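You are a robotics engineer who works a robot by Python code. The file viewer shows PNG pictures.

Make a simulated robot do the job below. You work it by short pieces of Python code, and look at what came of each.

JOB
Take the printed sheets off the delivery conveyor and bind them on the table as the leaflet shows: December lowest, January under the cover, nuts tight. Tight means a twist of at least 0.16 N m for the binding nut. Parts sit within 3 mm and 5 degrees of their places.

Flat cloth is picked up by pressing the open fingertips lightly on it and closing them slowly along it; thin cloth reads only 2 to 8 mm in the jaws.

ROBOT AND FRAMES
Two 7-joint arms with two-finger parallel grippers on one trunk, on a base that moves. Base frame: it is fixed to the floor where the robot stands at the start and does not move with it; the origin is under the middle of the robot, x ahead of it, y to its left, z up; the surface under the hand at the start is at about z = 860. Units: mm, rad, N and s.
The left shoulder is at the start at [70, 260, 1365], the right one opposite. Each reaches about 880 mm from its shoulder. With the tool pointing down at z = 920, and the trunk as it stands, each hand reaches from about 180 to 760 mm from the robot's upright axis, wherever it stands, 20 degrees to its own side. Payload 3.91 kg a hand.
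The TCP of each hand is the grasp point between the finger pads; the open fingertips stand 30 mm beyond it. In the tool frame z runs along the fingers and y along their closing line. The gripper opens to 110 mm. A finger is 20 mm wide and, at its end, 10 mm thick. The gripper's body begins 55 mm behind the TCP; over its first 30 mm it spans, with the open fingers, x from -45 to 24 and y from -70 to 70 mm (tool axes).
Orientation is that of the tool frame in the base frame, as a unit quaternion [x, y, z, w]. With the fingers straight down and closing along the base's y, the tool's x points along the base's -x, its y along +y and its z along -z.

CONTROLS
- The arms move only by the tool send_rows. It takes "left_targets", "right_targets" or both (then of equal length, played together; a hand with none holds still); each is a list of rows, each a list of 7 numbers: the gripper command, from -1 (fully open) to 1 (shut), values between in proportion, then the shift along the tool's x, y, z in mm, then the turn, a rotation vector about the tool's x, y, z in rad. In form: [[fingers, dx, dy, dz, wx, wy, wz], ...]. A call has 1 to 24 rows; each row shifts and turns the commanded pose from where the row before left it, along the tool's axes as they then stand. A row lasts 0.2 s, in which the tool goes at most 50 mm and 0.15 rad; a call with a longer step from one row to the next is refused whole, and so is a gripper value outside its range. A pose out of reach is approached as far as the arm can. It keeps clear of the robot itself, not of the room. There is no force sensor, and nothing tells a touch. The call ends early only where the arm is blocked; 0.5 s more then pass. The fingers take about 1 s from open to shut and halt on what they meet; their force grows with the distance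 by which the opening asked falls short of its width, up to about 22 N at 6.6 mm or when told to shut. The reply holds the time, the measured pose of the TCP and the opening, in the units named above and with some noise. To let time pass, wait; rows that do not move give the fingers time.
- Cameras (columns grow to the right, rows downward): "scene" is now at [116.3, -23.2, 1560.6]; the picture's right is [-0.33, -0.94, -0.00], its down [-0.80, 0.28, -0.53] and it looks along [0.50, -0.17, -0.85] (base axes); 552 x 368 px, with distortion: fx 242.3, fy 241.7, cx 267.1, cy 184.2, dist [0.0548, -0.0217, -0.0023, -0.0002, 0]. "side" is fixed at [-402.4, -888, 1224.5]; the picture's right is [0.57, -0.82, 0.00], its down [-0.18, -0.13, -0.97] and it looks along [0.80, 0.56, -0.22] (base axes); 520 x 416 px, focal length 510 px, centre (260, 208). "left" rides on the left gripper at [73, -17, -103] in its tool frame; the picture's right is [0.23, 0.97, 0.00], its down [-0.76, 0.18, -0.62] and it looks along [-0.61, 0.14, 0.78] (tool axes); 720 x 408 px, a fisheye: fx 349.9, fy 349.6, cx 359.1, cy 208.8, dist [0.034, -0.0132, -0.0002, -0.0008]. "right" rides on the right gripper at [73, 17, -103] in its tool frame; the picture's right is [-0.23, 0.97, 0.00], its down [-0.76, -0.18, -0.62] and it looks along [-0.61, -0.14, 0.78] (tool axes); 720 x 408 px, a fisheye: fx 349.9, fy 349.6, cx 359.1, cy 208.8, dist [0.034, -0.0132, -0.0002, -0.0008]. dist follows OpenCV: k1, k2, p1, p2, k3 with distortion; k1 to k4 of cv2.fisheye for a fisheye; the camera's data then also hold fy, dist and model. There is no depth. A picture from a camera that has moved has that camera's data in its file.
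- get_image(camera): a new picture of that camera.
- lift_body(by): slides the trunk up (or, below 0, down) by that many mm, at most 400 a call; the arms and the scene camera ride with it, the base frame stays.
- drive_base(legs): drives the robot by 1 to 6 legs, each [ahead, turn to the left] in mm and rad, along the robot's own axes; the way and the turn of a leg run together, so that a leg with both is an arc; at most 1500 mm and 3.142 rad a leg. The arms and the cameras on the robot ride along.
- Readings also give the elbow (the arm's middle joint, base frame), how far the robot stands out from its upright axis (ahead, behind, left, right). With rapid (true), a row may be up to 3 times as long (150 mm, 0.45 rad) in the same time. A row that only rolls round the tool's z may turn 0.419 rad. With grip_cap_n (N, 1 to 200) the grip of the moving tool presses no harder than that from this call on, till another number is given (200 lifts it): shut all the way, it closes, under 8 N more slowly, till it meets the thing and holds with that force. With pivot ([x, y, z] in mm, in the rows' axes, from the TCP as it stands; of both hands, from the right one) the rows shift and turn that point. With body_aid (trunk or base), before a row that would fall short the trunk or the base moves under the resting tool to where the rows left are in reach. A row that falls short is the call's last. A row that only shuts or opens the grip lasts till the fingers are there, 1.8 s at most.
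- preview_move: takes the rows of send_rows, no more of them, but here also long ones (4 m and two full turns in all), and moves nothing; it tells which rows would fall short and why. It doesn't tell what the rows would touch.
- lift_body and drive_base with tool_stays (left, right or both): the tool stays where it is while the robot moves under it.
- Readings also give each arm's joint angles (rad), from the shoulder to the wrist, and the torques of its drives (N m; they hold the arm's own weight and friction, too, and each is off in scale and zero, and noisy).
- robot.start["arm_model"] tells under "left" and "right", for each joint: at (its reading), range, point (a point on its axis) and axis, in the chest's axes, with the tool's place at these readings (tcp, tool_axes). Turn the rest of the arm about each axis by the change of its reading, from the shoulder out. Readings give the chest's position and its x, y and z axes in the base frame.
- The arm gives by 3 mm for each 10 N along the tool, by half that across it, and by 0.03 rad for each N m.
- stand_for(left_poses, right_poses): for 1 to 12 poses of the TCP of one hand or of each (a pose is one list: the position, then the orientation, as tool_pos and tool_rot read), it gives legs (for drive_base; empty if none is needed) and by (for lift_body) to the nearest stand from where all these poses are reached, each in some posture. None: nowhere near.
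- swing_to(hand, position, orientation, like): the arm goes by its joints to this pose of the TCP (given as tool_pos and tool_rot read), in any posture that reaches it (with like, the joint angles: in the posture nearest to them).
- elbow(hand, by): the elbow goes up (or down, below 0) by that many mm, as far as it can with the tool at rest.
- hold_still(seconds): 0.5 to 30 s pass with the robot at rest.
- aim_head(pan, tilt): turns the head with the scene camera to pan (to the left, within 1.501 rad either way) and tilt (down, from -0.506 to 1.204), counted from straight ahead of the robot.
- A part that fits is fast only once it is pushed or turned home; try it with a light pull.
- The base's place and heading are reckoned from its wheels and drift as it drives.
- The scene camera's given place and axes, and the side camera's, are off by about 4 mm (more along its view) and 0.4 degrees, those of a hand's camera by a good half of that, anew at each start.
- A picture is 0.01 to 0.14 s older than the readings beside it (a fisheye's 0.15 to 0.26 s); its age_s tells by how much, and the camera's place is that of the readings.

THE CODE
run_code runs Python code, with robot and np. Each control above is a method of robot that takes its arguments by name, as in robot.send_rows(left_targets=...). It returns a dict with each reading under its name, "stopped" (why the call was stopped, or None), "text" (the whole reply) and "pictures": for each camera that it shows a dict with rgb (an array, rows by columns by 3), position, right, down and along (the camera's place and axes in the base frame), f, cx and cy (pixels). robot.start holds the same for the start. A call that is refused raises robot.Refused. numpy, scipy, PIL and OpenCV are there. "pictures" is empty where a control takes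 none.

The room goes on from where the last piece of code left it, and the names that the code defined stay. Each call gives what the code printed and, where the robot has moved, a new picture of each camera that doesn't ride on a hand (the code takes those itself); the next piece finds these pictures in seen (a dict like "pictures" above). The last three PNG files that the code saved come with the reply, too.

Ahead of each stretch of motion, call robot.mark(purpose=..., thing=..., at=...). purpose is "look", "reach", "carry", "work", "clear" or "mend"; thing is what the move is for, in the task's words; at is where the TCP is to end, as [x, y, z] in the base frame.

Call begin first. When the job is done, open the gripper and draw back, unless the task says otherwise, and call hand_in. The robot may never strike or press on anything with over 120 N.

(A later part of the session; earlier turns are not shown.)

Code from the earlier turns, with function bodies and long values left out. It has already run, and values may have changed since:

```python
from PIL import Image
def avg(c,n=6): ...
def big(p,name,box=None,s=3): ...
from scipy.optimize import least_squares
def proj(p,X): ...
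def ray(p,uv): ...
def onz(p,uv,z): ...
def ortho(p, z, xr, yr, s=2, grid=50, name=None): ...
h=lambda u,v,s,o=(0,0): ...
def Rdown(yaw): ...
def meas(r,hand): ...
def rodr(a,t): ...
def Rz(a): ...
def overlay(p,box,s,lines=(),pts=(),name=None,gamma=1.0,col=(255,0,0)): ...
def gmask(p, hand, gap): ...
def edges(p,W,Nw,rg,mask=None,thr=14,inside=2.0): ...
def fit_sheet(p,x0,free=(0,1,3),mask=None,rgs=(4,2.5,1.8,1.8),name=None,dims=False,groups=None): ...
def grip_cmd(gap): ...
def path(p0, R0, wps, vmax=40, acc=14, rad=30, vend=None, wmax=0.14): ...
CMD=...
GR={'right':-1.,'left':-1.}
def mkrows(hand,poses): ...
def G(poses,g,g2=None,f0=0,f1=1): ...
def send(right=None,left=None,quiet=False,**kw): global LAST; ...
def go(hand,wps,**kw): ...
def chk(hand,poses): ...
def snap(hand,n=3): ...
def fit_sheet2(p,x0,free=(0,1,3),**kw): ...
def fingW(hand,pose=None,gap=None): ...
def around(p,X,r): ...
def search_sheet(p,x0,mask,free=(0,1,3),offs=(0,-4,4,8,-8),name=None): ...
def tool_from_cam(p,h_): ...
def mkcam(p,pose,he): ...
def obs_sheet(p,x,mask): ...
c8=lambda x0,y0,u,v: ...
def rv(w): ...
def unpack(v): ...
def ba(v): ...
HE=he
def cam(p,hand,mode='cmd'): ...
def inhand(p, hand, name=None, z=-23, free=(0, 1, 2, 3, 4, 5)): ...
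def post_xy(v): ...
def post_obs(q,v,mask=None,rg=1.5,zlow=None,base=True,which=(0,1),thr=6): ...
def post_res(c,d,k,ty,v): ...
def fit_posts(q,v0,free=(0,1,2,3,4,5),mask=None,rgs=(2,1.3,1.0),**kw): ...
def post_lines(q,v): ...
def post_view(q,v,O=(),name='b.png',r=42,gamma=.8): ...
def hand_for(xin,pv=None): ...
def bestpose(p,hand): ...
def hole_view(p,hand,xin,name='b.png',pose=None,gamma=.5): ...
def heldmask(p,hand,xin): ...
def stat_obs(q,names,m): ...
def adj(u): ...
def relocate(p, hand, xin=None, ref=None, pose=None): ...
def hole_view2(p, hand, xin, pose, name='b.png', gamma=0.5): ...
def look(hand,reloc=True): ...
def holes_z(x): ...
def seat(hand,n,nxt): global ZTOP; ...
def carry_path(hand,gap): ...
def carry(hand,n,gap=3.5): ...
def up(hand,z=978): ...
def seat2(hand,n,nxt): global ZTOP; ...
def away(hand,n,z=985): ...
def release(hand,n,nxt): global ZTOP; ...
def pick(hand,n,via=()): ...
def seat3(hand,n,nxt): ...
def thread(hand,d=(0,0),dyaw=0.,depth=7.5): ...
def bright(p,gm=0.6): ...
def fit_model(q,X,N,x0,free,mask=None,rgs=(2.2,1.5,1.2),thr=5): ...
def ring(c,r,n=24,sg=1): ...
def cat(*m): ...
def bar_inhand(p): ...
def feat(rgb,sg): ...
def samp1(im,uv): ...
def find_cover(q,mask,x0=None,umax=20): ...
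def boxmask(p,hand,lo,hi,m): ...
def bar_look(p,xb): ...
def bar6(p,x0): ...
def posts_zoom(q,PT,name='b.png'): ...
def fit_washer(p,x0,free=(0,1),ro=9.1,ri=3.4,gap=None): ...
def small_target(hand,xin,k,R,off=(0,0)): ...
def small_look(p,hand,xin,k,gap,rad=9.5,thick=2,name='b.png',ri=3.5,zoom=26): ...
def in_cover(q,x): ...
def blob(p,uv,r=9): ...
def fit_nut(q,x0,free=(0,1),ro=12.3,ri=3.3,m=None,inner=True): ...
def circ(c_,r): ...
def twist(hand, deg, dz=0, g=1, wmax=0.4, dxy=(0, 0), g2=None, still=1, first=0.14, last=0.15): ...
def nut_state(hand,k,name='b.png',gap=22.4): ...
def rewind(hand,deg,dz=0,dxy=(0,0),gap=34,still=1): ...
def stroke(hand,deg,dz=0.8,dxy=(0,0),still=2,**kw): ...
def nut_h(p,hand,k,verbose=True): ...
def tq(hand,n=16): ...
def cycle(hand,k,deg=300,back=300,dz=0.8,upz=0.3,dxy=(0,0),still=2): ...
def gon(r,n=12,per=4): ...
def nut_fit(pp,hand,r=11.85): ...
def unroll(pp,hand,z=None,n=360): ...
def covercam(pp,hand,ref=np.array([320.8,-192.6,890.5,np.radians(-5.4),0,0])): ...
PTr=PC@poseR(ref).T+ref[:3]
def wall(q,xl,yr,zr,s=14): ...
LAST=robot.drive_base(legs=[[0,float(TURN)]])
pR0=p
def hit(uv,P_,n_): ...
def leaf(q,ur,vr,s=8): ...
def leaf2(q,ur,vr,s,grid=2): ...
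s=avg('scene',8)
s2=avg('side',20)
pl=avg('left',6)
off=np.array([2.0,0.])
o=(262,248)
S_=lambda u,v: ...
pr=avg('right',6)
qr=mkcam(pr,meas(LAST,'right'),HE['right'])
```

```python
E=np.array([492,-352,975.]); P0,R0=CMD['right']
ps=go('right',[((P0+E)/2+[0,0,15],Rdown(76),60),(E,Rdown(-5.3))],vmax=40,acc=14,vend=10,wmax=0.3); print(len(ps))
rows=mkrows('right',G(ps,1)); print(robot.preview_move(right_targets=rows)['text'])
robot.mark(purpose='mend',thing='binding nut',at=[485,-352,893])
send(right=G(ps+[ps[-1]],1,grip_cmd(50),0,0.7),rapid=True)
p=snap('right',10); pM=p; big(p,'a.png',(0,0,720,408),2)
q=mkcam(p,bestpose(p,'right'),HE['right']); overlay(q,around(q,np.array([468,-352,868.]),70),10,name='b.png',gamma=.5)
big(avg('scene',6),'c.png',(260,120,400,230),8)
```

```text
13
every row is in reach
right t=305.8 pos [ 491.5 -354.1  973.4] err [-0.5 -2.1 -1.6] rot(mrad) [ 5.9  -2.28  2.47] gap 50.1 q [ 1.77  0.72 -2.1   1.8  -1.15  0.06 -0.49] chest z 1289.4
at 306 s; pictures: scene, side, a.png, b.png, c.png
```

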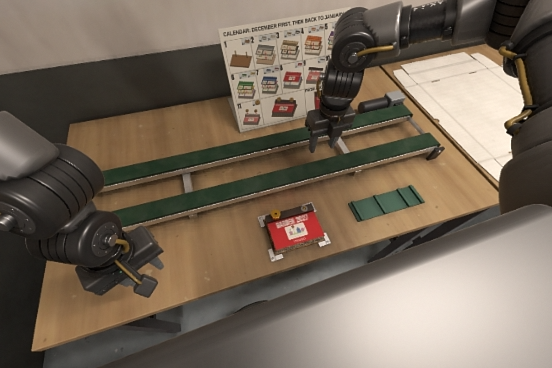

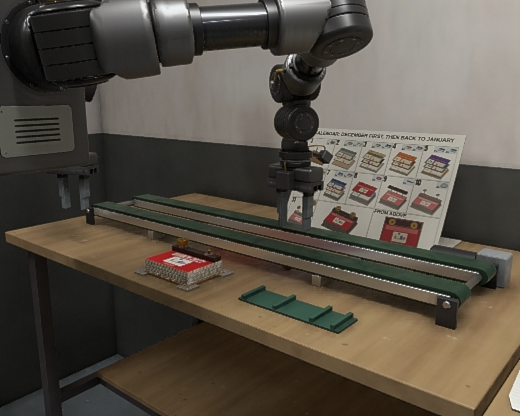

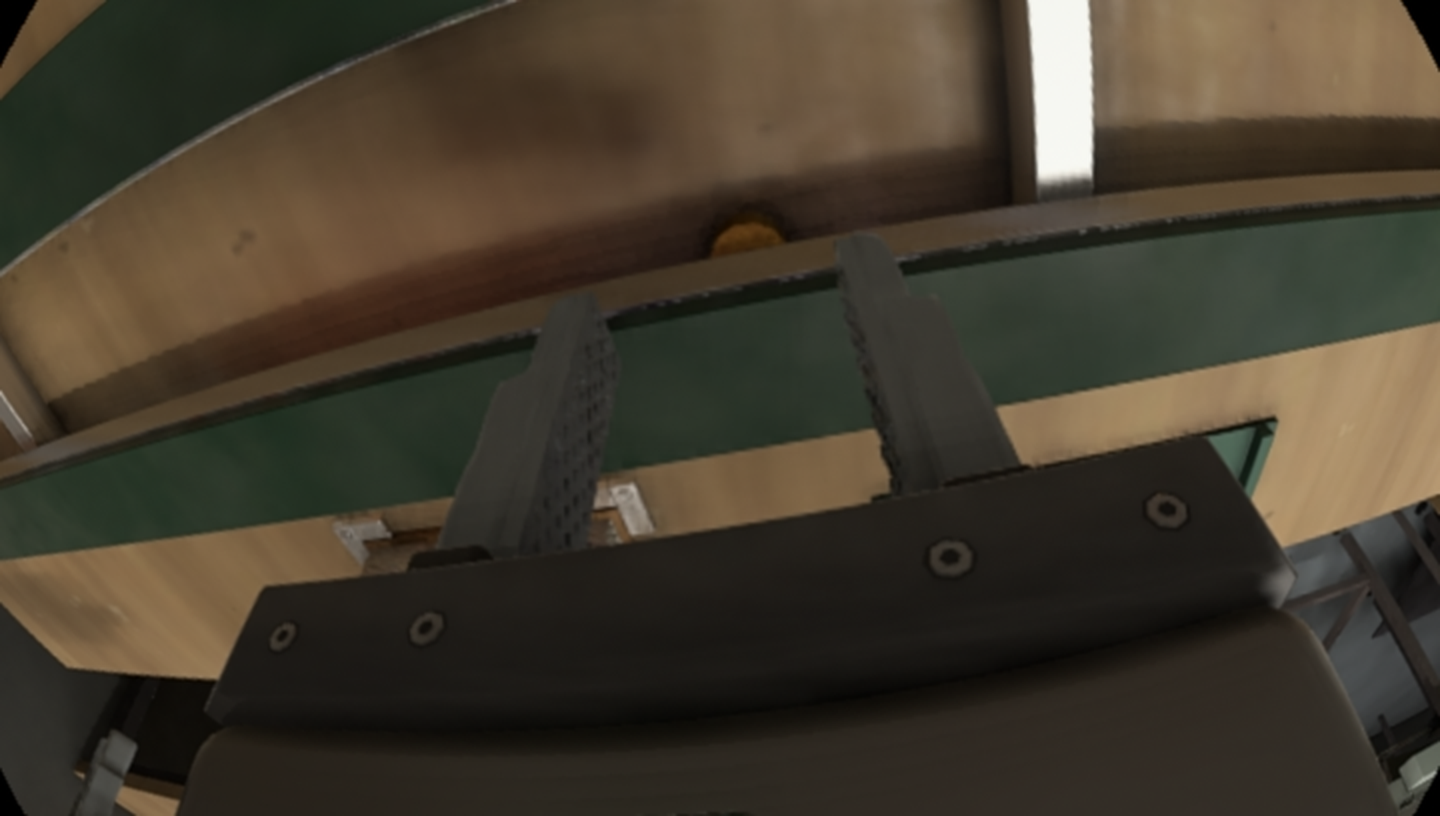

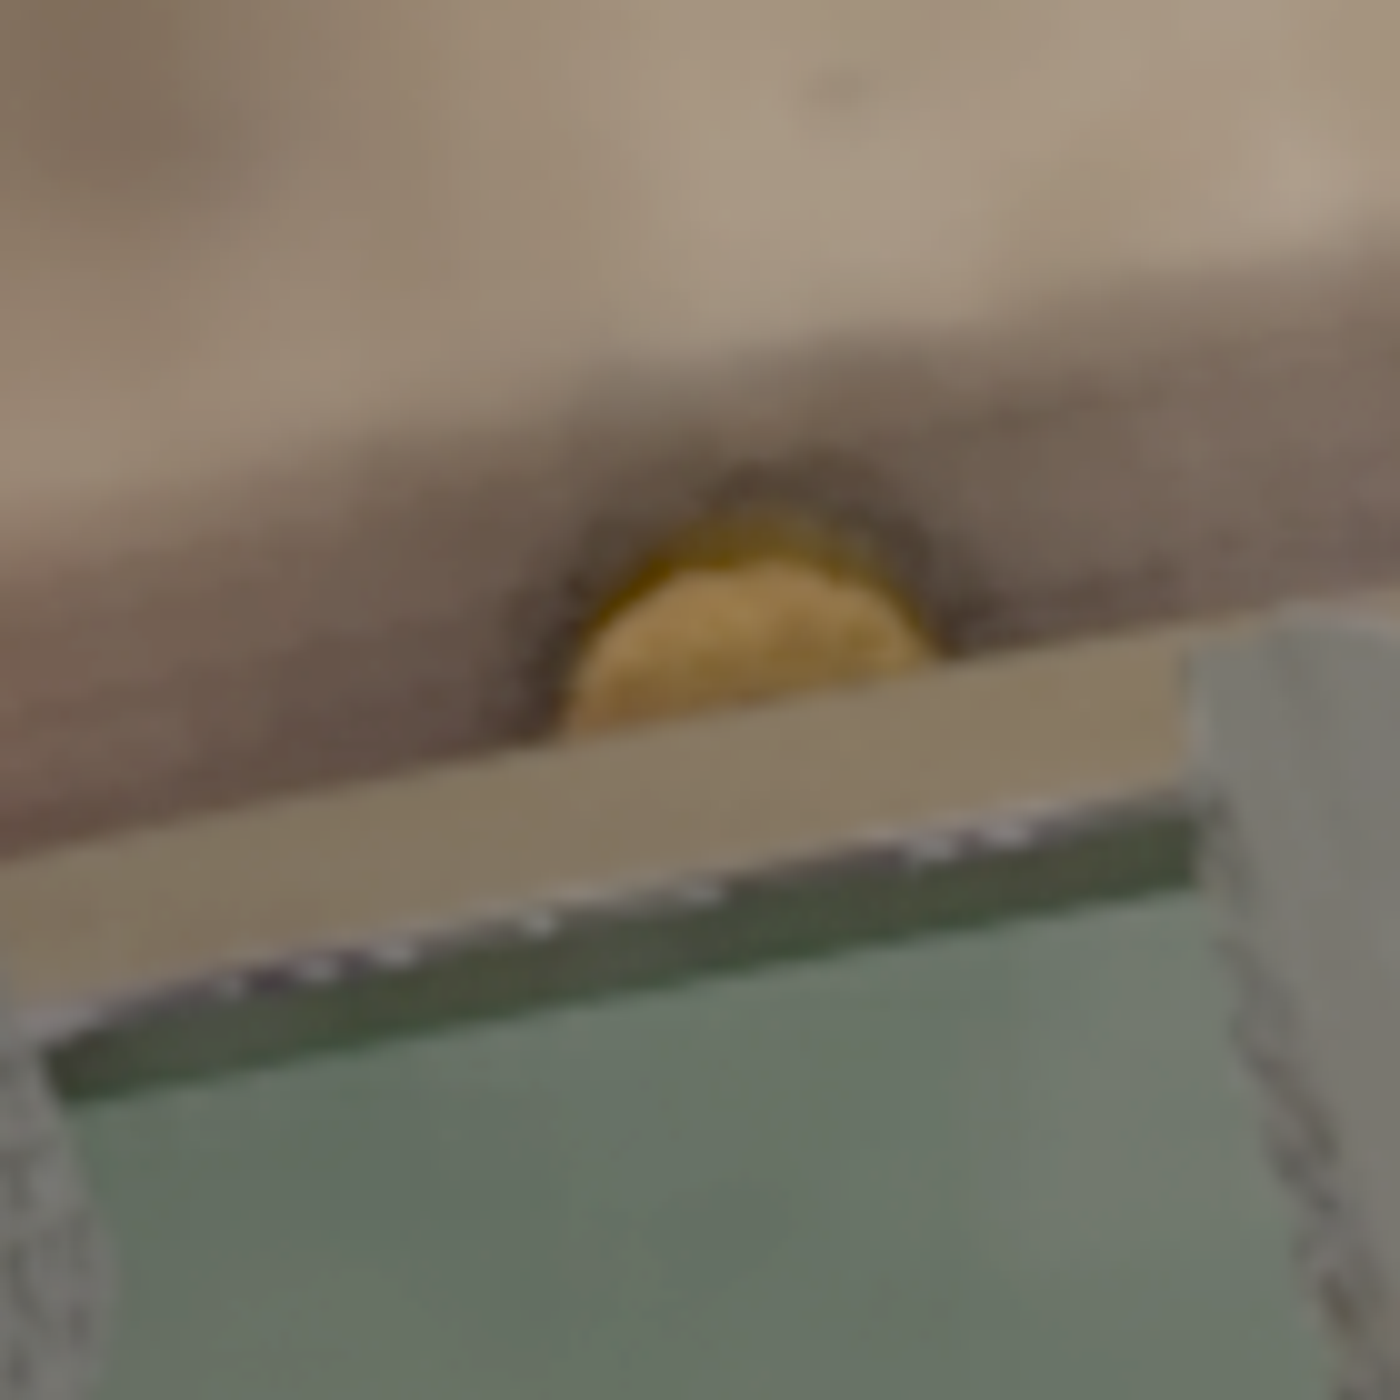

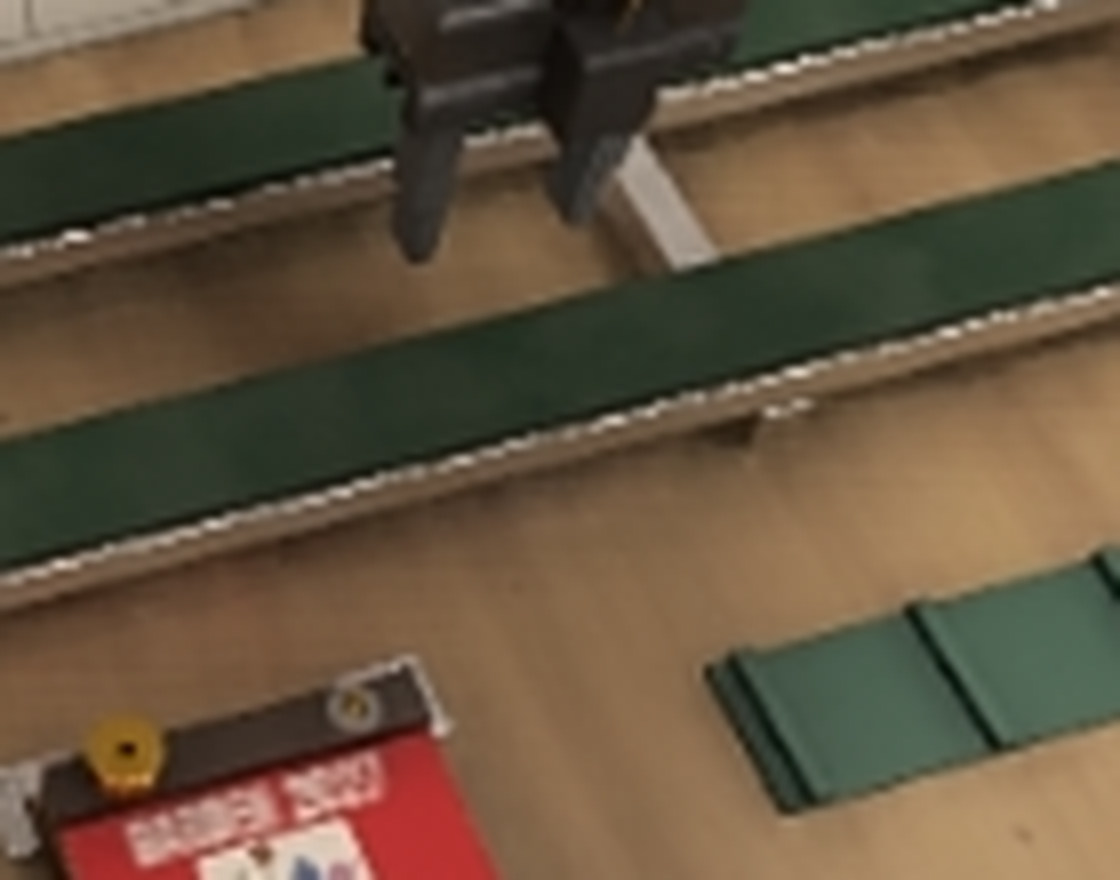

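```python
b=around(q,np.array([468,-352,868.]),70); o=b[:2]; print(b,q['position'])
BY=np.radians(-5.2); EU=np.array([np.cos(BY),np.sin(BY),0]); EV=np.array([-np.sin(BY),np.cos(BY),0]); O_=np.array([473,-357,0.])
uvw=lambda P_:np.round([(P_-O_)@EU,(P_-O_)@EV,P_[2]],1)
# the nut's top outline
pts=[(566,725),(580,675),(620,620),(680,577),(775,560),(840,577),(890,612),(925,655)]
for z in (872.5,873.3):
    W=np.array([onz(q,h(u,v,10,o),z) for u,v in pts])
    s_=least_squares(lambda c:np.hypot(W[:,0]-c[0],W[:,1]-c[1])-12.1,[462,-357]); s3=least_squares(lambda c:np.hypot(W[:,0]-c[0],W[:,1]-c[1])-c[2],[462,-357,12]); print(z,'nut',s_.x,uvw(np.r_[s_.x,z]),np.round(s_.fun,2),s3.x)
for nm,uv,zs in (('rail bottom edge',(750,700),(878,880,882,885)),('rail top edge',(770,872),(905,908,911)),('rail top inner',(775,890),(905,908,911)),('belt top edge',(790,955),(914,916,917))):
    print(nm,[uvw(onz(q,h(*uv,10,o),z)) for z in zs])
print('far belt near edge',[uvw(onz(q,h(u,v,2),916)) for u,v in ((250,112),(450,18),(60,228))])
print('near belt near edge',[uvw(onz(q,h(u,v,2),916)) for u,v in ((750,447),(1200,365),(200,530))])
print('near belt far edge',[uvw(onz(q,h(u,v,2),916)) for u,v in ((750,302),(1200,228),(200,418))])
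print('cross member top',[uvw(onz(q,h(u,v,2),880)) for u,v in ((1035,195),(1092,192),(1030,20))],'bottom',[uvw(onz(q,h(u,v,2),860.6)) for u,v in ((1012,200),(1003,20))])
# side camera: heights on the near face of the near rail
def on_u(qq,uv,u):
    d=ray(qq,uv); t=(u-(qq['position']-O_)@EU)/(d@EU); return qq['position']+t*d
o2=(262,248)
for nm,uv in (('rail bottom',(700,415)),('dark line lower',(700,450)),('rail top',(700,212)),('belt top',(700,140))): print(nm,uvw(on_u(s2,h(*uv,20,o2)+off,-53)))
for nm,uv in (('member top',(1080,545)),('member foot',(1080,762))): print(nm,uvw(on_u(s2,h(*uv,20,o2)+off,-58)))
```

```text
(299, 55, 439, 195) [ 561.07 -377.32 1075.28]
872.5 nut [ 466.93 -354.91] [ -6.2   1.5 872.5] [ 0.06 -0.07 -0.19  0.04  0.18  0.09 -0.12 -0.12] [ 467.09 -354.93   11.97]
873.3 nut [ 467.23 -354.99] [ -5.9   1.5 873.3] [ 0.03 -0.09 -0.19  0.05  0.2   0.09 -0.13 -0.15] [ 467.46 -355.02   11.93]
rail bottom edge [array([ -1.1,   1. , 878. ]), array([ -0.1,   0.9, 880. ]), array([  0.8,   0.8, 882. ]), array([  2.2,   0.6, 885. ])]
rail top edge [array([  1. ,   0.3, 905. ]), array([  2.5,   0.1, 908. ]), array([  4.1,  -0.1, 911. ])]
rail top inner [array([ -0.2,   0.3, 905. ]), array([  1.4,   0.1, 908. ]), array([  3. ,  -0.1, 911. ])]
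belt top edge [array([  0.6,  -0.3, 914. ]), array([  1.7,  -0.5, 916. ]), array([  2.2,  -0.6, 917. ])]
far belt near edge [array([ 90.3, 111.2, 916. ]), array([ 90.7,  49.8, 916. ]), array([ 91.5, 208.2, 916. ])]
near belt near edge [array([-47.1,  11.2, 916. ]), array([ -47.7, -136.4,  916. ]), array([-43.4, 246.3, 916. ])]
near belt far edge [array([  1.6,   1. , 916. ]), array([   1.5, -127.9,  916. ]), array([  7.6, 196.7, 916. ])]
cross member top [array([  1.4, -90.2, 880. ]), array([  -0.2, -110.1,  880. ]), array([ 55.5, -91.6, 880. ])] bottom [array([ -8. , -89.4, 860.6]), array([ 53. , -90.5, 860.6])]
rail bottom [-53.  -53.6 886.8]
dark line lower [-53.  -53.7 883.2]
rail top [-53.  -53.2 907.6]
belt top [-53.  -53.  914.9]
member top [ -58.  -101.6  886.3]
member foot [ -58.  -102.3  864.6]
at 306 s; pictures: none, as the robot has not moved
```

```python
TH=np.radians(28); EZ=np.array([0,0,1.])
def Rt(th): return rodr(EV,th)@Rdown(np.degrees(BY))
def tip_pose(u,v,zlow,th):
    # u: leading corner of the fingertip; zlow: height of its lower corner
    R_t=Rt(th); c=O_+EU*(u+10*np.cos(th))+EV*v+EZ*(zlow+10*np.sin(th)); return c-30*R_t[:,2],R_t
print(Rt(TH).round(2))
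pre=tip_pose(13,1.5,865,TH); mid=tip_pose(22,1.5,905,TH*0.85)
ps=go('right',[(*mid,25),pre],vmax=25,acc=12,vend=5,wmax=0.13)
for P_,R_t in ps:
    lead=P_+R_t@[-10,0,30]; low=P_+R_t@[10,0,30]; cam=P_+R_t@[73,17,-103]; body=P_+R_t@[24,0,-55]; body2=P_+R_t@[-45,0,-55]
    print('lead',uvw(lead),'low',uvw(low)[2],'cam',uvw(cam),'body',uvw(body),uvw(body2))
chk('right',ps)
big(avg('side',6),'a.png',(270,120,350,240),10)
```

```text
[[ 0.88 -0.09 -0.47]
 [-0.08 -1.    0.04]
 [-0.47 -0.   -0.88]]
lead [  9.3   6.4 942.7] low 942.1 cam [  96.   -10.8 1073.3] body [  45.7    6.3 1026.7] [ -23.3    6.4 1028.6]
lead [ 11.8   5.4 936.2] low 934.0 cam [ 108.7  -11.8 1059.3] body [  54.8    5.3 1017. ] [ -13.8    5.4 1024.5]
lead [ 15.4   3.9 927. ] low 922.4 cam [ 126.2  -13.2 1037.8] body [  67.6    3.9 1002.1] [   0.4    3.9 1017.7]
lead [ 17.3   2.7 918. ] low 911.3 cam [ 140.3  -14.3 1015.1] body [ 78.    2.7 986.5] [  13.1    2.8 1009.9]
lead [ 18.    1.9 907.3] low 899.1 cam [148.6 -15.1 994.2] body [ 84.1   1.9 970.7] [ 21.3   1.9 999.2]
lead [ 17.2   1.5 893. ] low 884.2 cam [150.1 -15.5 976.2] body [ 85.    1.5 954.5] [ 23.    1.5 984.7]
lead [ 14.9   1.5 882.8] low 873.7 cam [149.4 -15.5 963.4] body [ 83.9   1.5 943. ] [ 22.5   1.5 974.4]
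lead [ 13.5   1.5 876.6] low 867.3 cam [148.9 -15.5 955.6] body [ 83.2   1.5 936. ] [ 22.1   1.5 968.1]
lead [ 13.    1.5 874.4] low 865.0 cam [148.7 -15.5 952.9] body [ 82.9   1.5 933.5] [ 22.    1.5 965.9]
right preview: every row is in reach
at 306 s; pictures: scene, side, a.png
```

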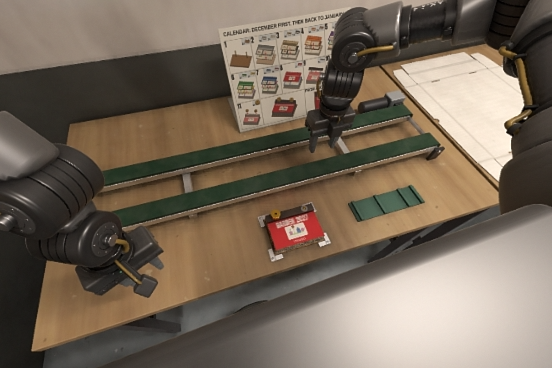

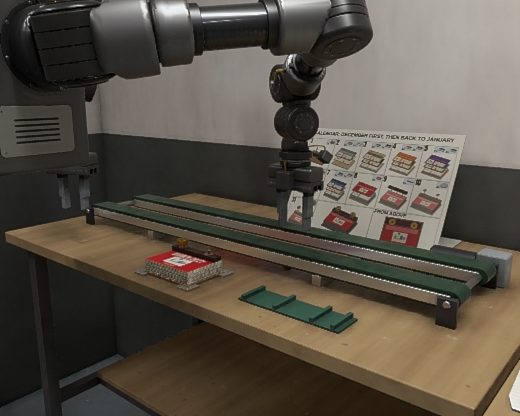

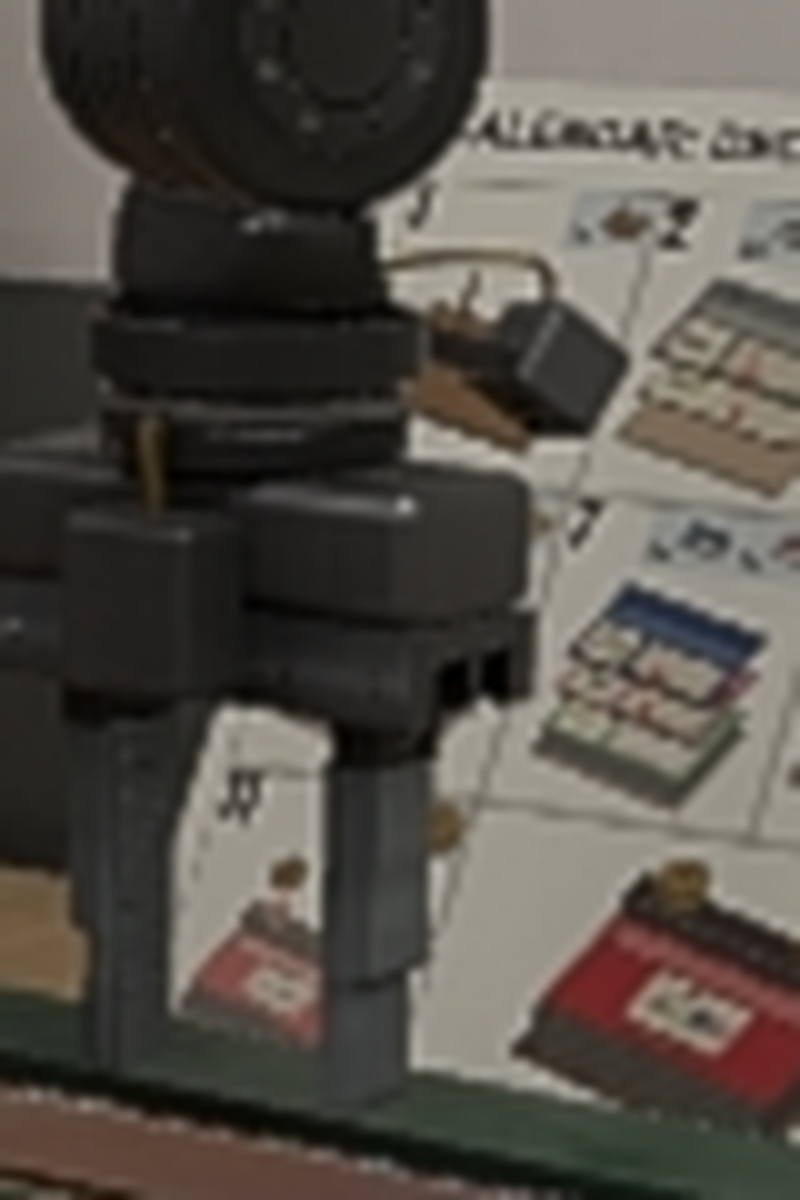

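```python
robot.mark(purpose='mend',thing='binding nut',at=list(tip_pose(-3,1.5,862,TH)[0]))
send(right=G(ps+[ps[-1]],GR['right'],grip_cmd(36)))
p=snap('right',12); pT=p; big(p,'a.png',(0,0,720,408),2)
q=mkcam(p,bestpose(p,'right'),HE['right']); b=around(q,np.array([470,-355,872.]),64); print(b); overlay(q,b,10,name='b.png',gamma=.5);
```

```text
right t=308.6 pos [ 510.7 -359.4  894. ] err [ 1.8  -0.64 -2.18] rot(mrad) [ 1.17 -7.53  5.82] gap 36.0 q [ 1.53  0.33 -2.33  0.95 -1.3   0.7  -0.98] chest z 1289.4
(305, 123, 433, 251)
at 309 s; pictures: scene, side, a.png, b.png
```

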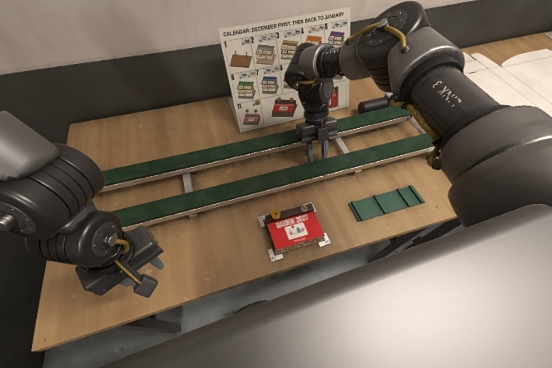

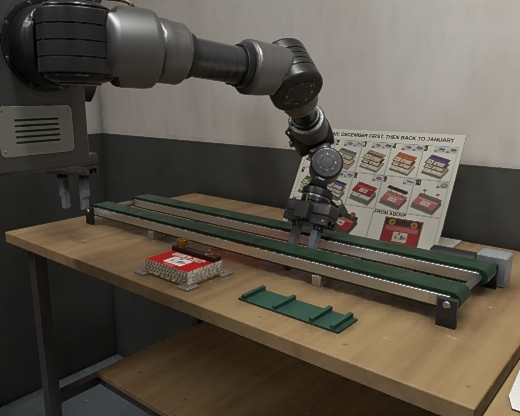

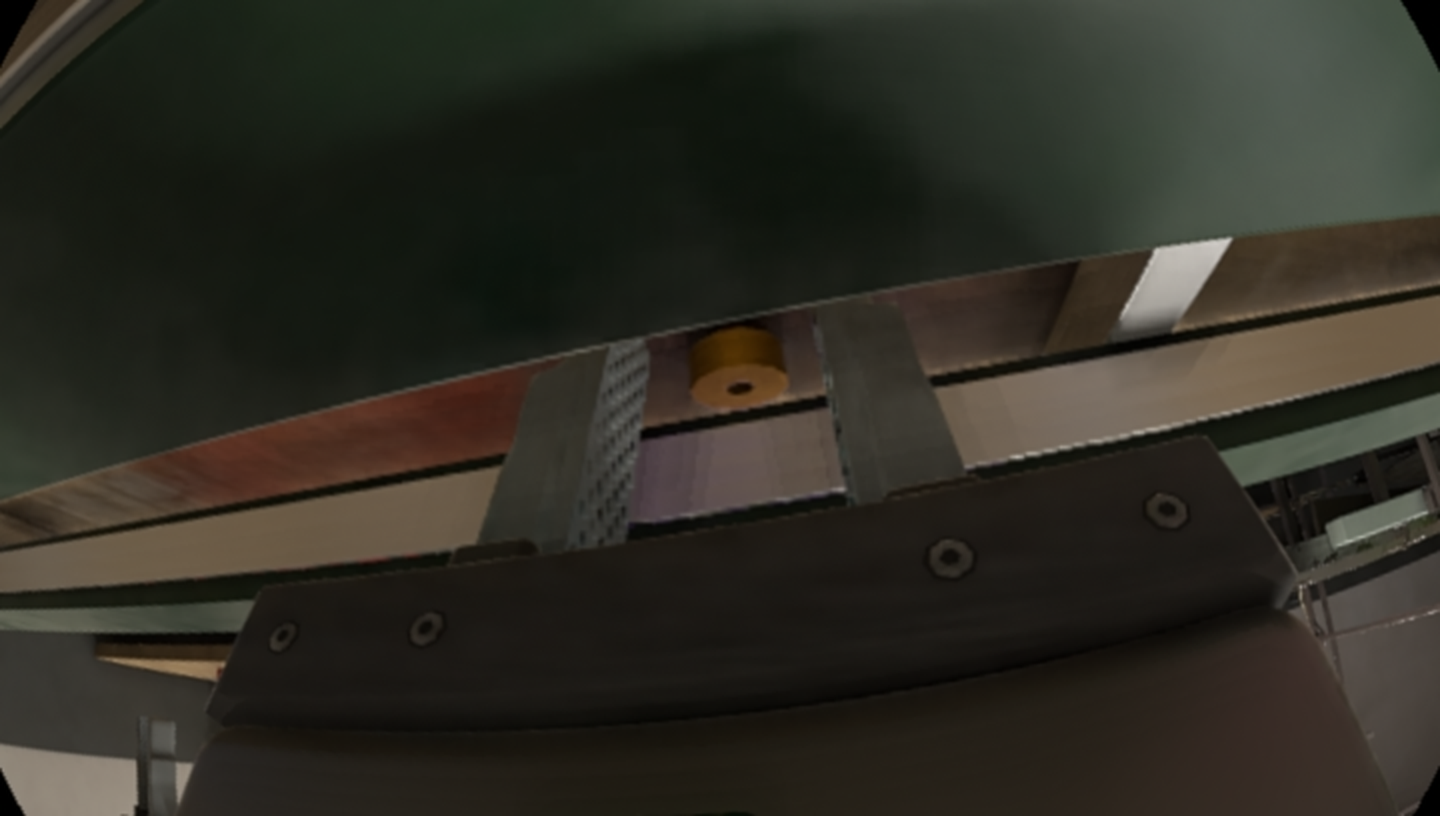

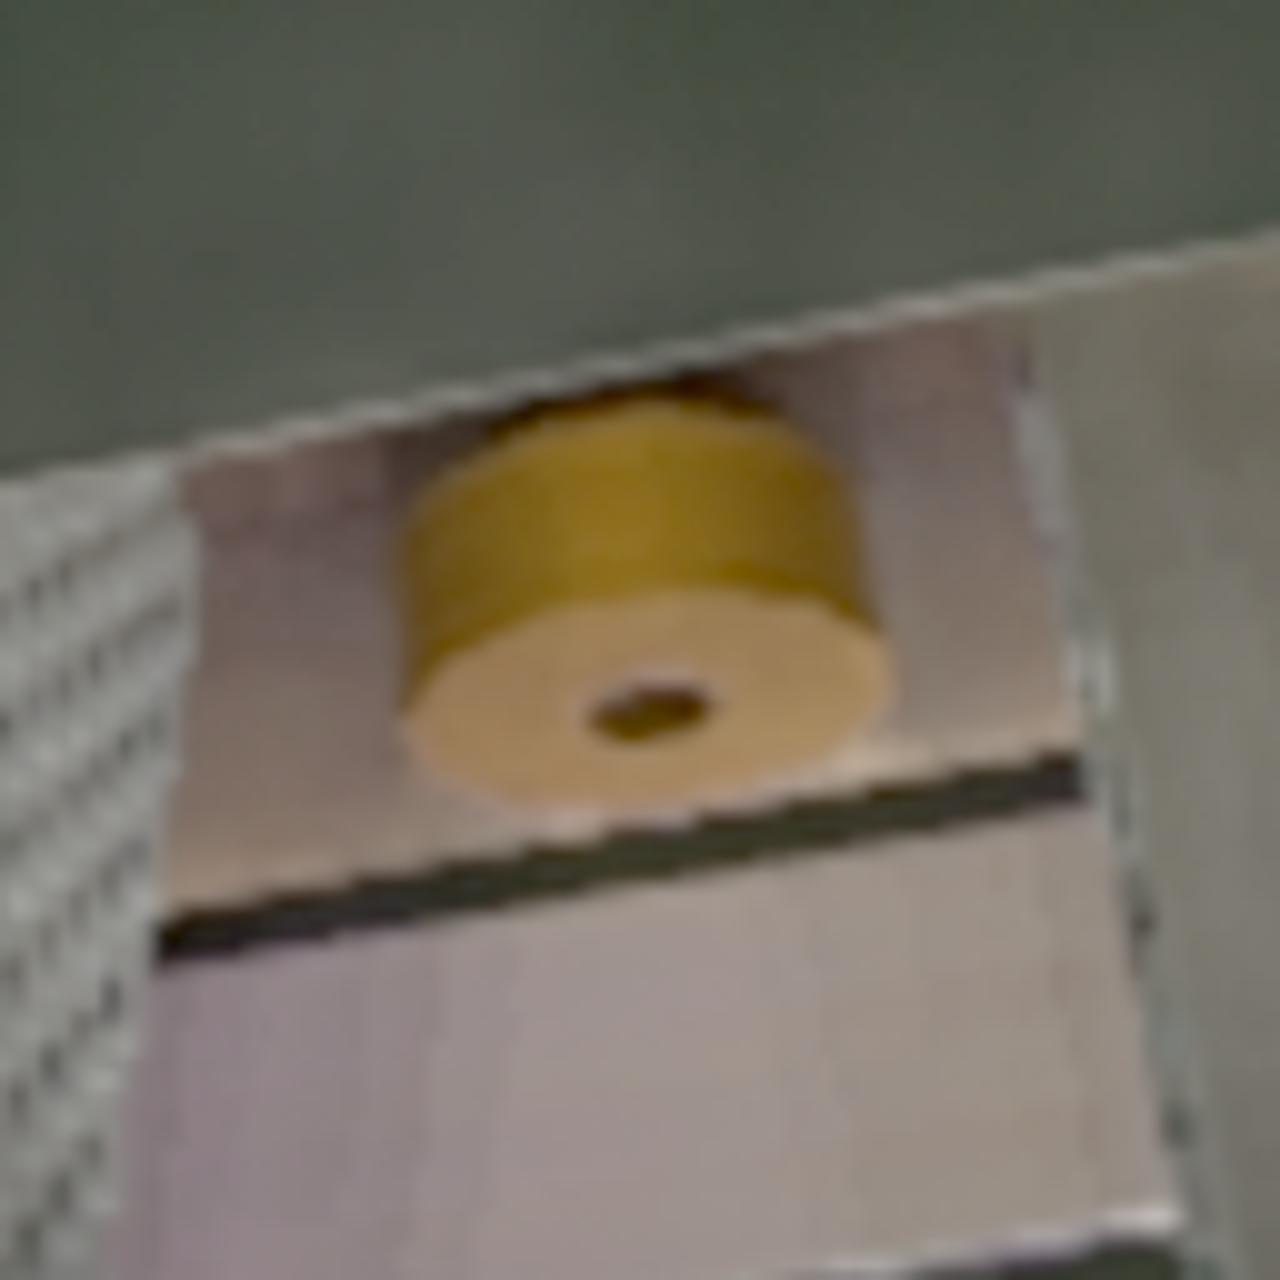

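```python
qM=mkcam(pM,bestpose(pM,'right'),HE['right']); qT=mkcam(pT,bestpose(pT,'right'),HE['right'])
oM=(299,55); oT=(305,123)
def uz(qq,uv):
    d=ray(qq,uv); P_=qq['position']-O_; return np.array([P_@EU,P_[2]]),np.array([d@EU,d[2]])
def cross2(a_,b_):
    t=np.linalg.solve(np.c_[a_[1],-b_[1]],b_[0]-a_[0]); return a_[0]+t[0]*a_[1]
print('rail bottom edge',cross2(uz(qM,h(750,700,10,oM)),uz(qT,h(640,880,10,oT))))
print('rail top edge',cross2(uz(qM,h(770,872,10,oM)),uz(qT,h(1000,1235,10,oT))))
for u_ in (-1,0,1,2): print('return run lower edge at u',u_,uvw(on_u(qT,h(640,830,10,oT),u_)))
for z in (871.5,872.5,873.5):
    f=fit_nut(qT,np.array([467,-355,z,0,0,0.]),free=(0,1),ro=12.0,ri=3.3); print(z,uvw(f[0][:3]),f[1:], 'hole',uvw(onz(qT,h(650,712,10,oT),z)))
c=bestpose(pT,'right'); P_,R_t=c
print('lead',uvw(P_+R_t@[-10,0,30]),'low',uvw(P_+R_t@[10,0,30]),'read',uvw(pT['read'][0]+pT['read'][1]@[10,0,30]))
L=[]
c0=np.r_[f[0][:2],873.5]; 
for z in (872.5,):
    c0=fit_nut(qT,np.array([467,-355,z,0,0,0.]),free=(0,1),ro=12.0,ri=3.3)[0][:3]; L=[circ(c0,12.1),circ(c0-[0,0,12],12.1)]
for s_ in (1,-1): L.append([P_+R_t@[x_,s_*18,z_] for x_,z_ in ((-10,-30),(-10,30),(10,30),(10,-30))])
overlay(qT,(285,113,453,281),7,L,name='a.png',gamma=.5,col=(0,255,0));
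```

```text
rail bottom edge [  3.04 886.91]
rail top edge [  1.44 905.92]
return run lower edge at u -1 [ -1.    3.1 882.6]
return run lower edge at u 0 [ -0.    2.9 883. ]
return run lower edge at u 1 [  1.    2.8 883.5]
return run lower edge at u 2 [  2.    2.7 884. ]
871.5 [-10.    2.7 871.5] (67, 0.17) hole [-11.1   3.  871.5]
872.5 [ -8.9   2.8 872.5] (71, 0.23) hole [ -9.1   2.8 872.5]
873.5 [ -7.1   2.6 873.5] (71, 0.22) hole [ -7.1   2.6 873.5]
lead [ 14.4   0.5 872.3] low [ 32.2   0.6 863.1] read [ 32.7   1.1 862.8]
at 309 s; pictures: a.png
```

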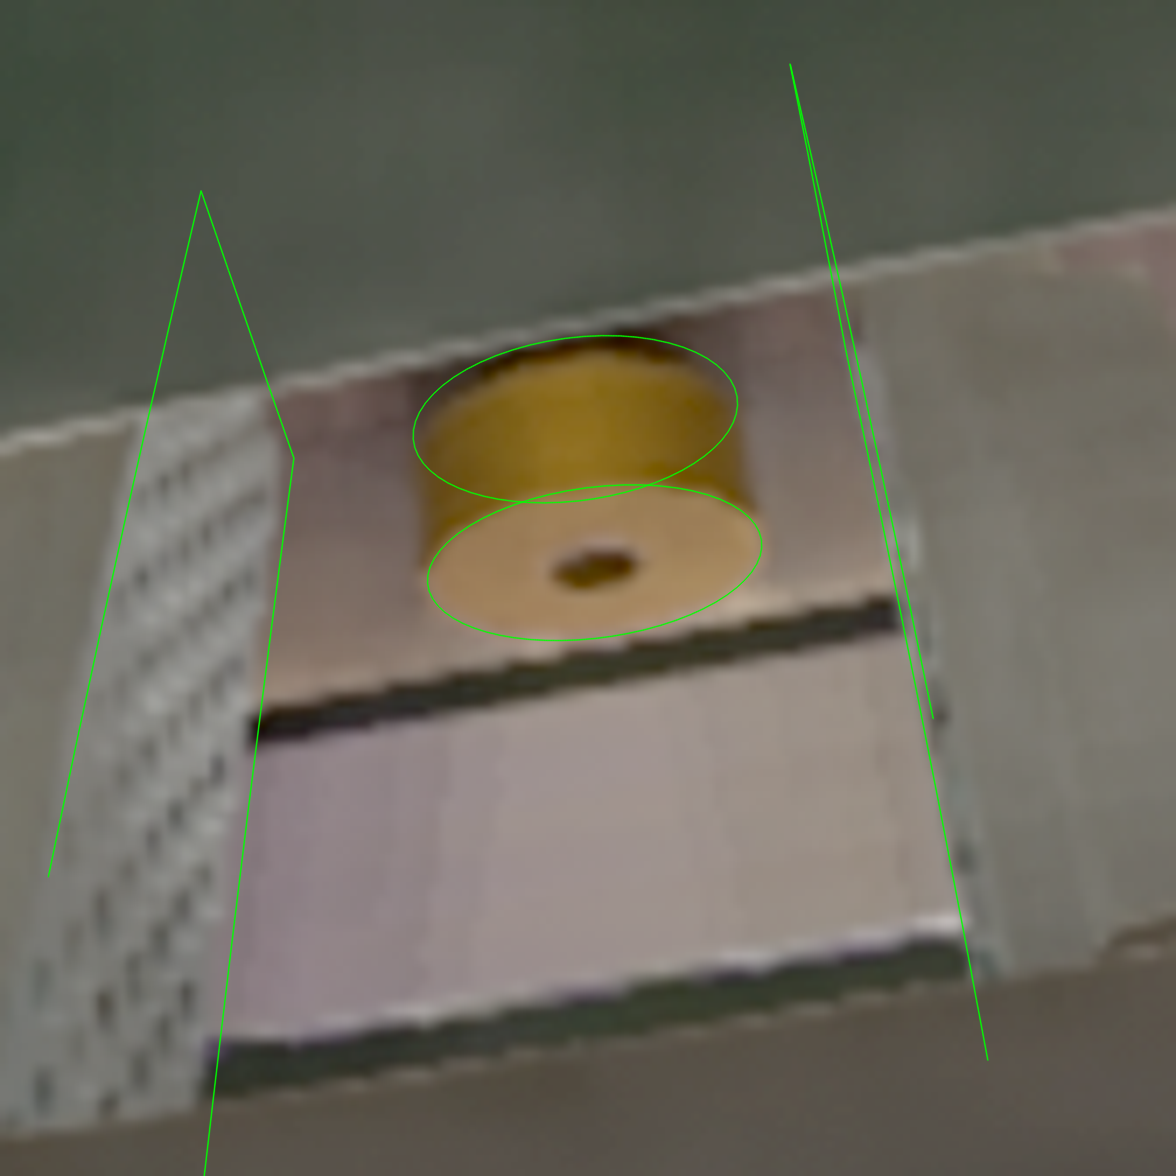

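```python
P0,R0=CMD['right']; P1=P0-18.5*EU+2.2*EV+0.4*EZ
ps=go('right',[(P1,R0)],vmax=7,acc=5,vend=2.5)
send(right=G(ps+[ps[-1]],grip_cmd(36),grip_cmd(31)))
def under_look(name='a.png'):
    p=snap('right',12); c=bestpose(p,'right'); q=mkcam(p,c,HE['right']); P_,R_t=c
    print('lead',uvw(P_+R_t@[-10,0,30]),'low',uvw(P_+R_t@[10,0,30]),'cmd lead',uvw(p['cmd'][0]+p['cmd'][1]@[-10,0,30]))
    L=[]
    for z in (873,874,875):
        f=fit_nut(q,np.r_[NUTU[:2]+EU[:2]*(z-874)*1.7,z,0,0,0.],free=(0,1),ro=12.0,ri=3.3); print(z,uvw(f[0][:3]),f[1:])
        if z==874: L+=[circ(f[0][:3],12.1)]
    for s_ in (1,-1): L.append([P_+R_t@[x_,s_*p['gap']/2,z_] for x_,z_ in ((-10,-10),(-10,30),(10,30),(10,-10))])
    Image.fromarray(np.hstack([overlay(q,(305,100,425,240),6,gamma=.5),overlay(q,(305,100,425,240),6,L,gamma=.5,col=(0,255,0))])).save(name); return p,q
NUTU=O_-6*EU+2.7*EV
p,q=under_look(); print(LAST['right_joint torques']); big(p,'b.png',(0,0,720,408),2)
```

```text
right t=310.6 pos [ 490.3 -354.2  894.7] err [-0.38  0.69 -1.88] rot(mrad) [ 0.77 -5.57  3.9 ] gap 31.0 q [ 1.54  0.4  -2.26  1.11 -1.3   0.61 -0.89] chest z 1289.4
lead [ -6.    3.9 872.7] low [ 11.7   4.  863.4] cmd lead [ -5.5   3.7 874.8]
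873 [ -8.6   2.3 873. ] (72, 0.26)
874 [ -7.    2.1 874. ] (72, 0.22)
875 [ -5.4   2.  875. ] (72, 0.2)
[26.95, -0.02, 3.42, -1.09, -0.58, 0.28, -0.01]
at 311 s; pictures: scene, side, a.png, b.png
```

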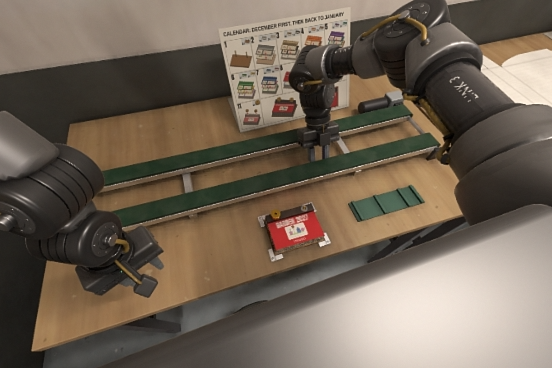

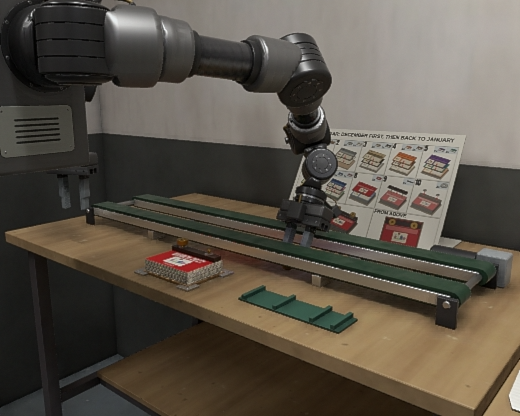

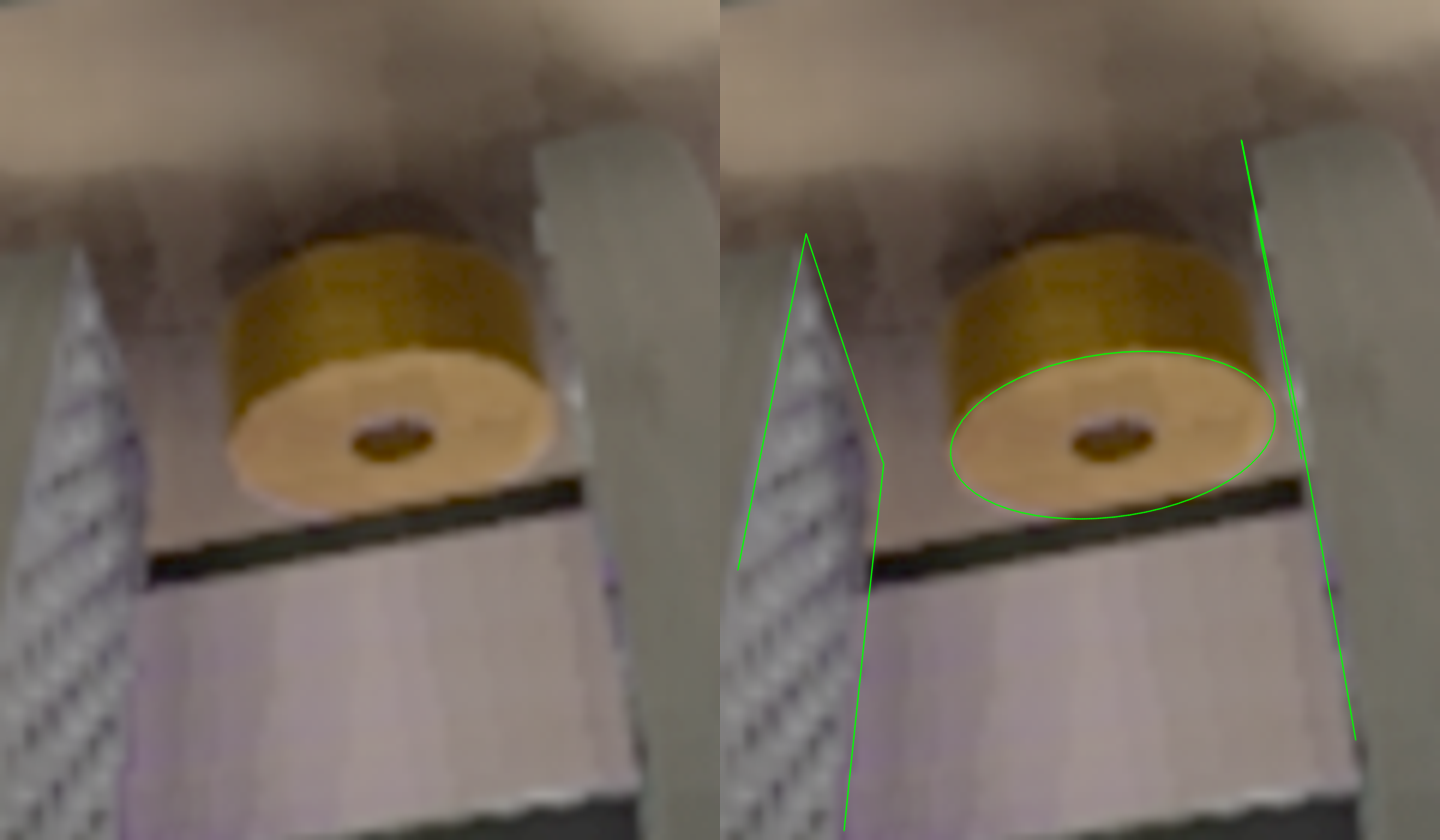

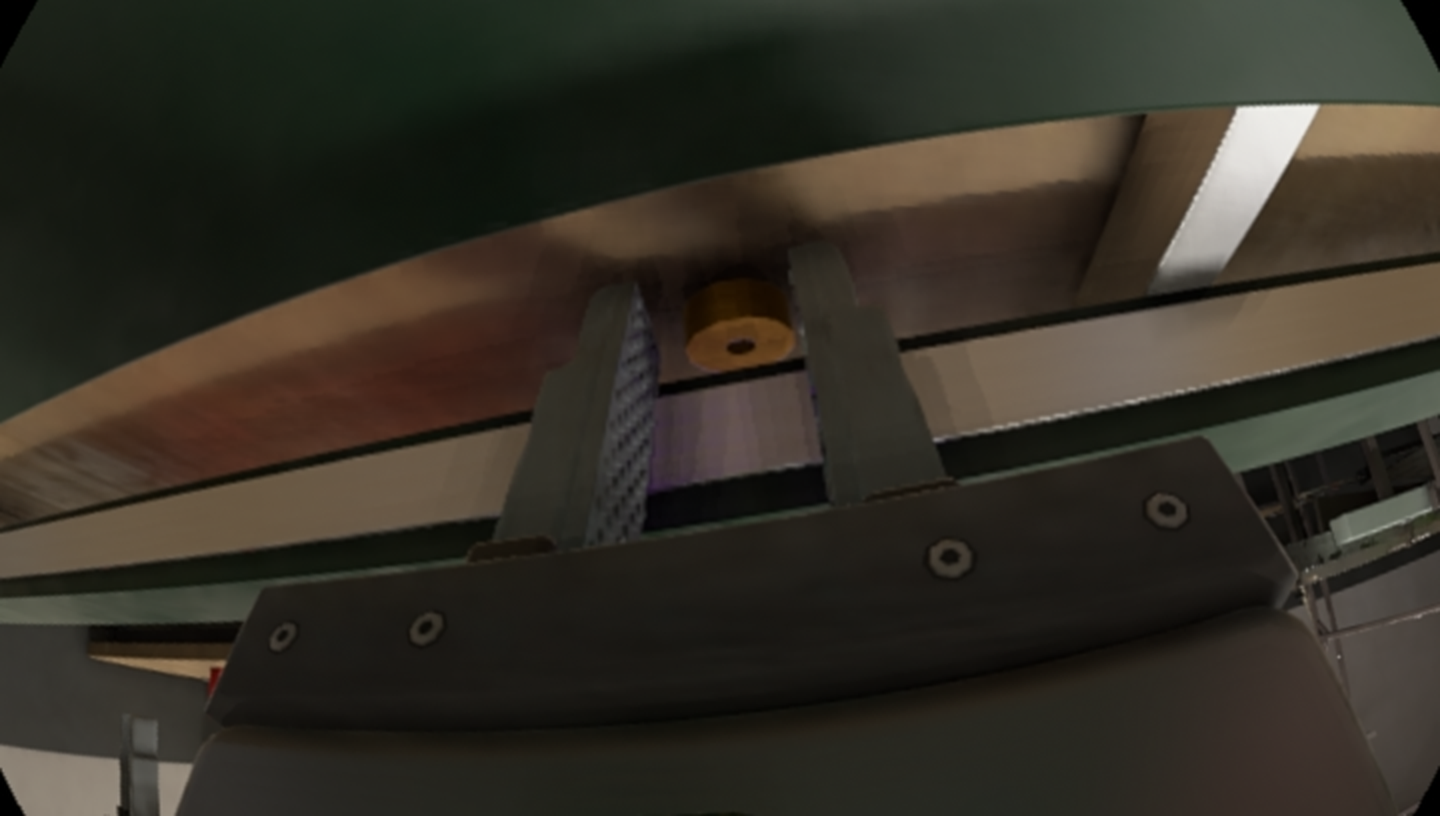

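```python
P0,R0=CMD['right']; P1=P0-1.5*EU-1.2*EV-1.2*EZ
g=grip_cmd(19)
send(right=[(P1,R0,grip_cmd(31)),(P1,R0,grip_cmd(27)),(P1,R0,g),(P1,R0,g)],grip_cap_n=8)
p,q=under_look(); print(LAST['right_joint torques'])
```

```text
right t=312.2 pos [ 491.  -356.7  893.9] err [ 1.93 -0.75 -1.48] rot(mrad) [ 4.25 -3.78  1.01] gap 22.6 q [ 1.54  0.4  -2.26  1.11 -1.3   0.61 -0.9 ] chest z 1289.4
lead [ -5.7   1.7 872.1] low [ 12.    1.8 862.7] cmd lead [ -7.    2.5 873.6]
873 [ -9.5   2.1 873. ] (67, 0.21)
874 [ -7.8   1.8 874. ] (65, 0.22)
875 [ -6.1   1.5 875. ] (61, 0.17)
[26.15, 0.97, 3.29, -0.27, -0.72, 0.47, 0.03]
at 312 s; pictures: scene, side, a.png
```

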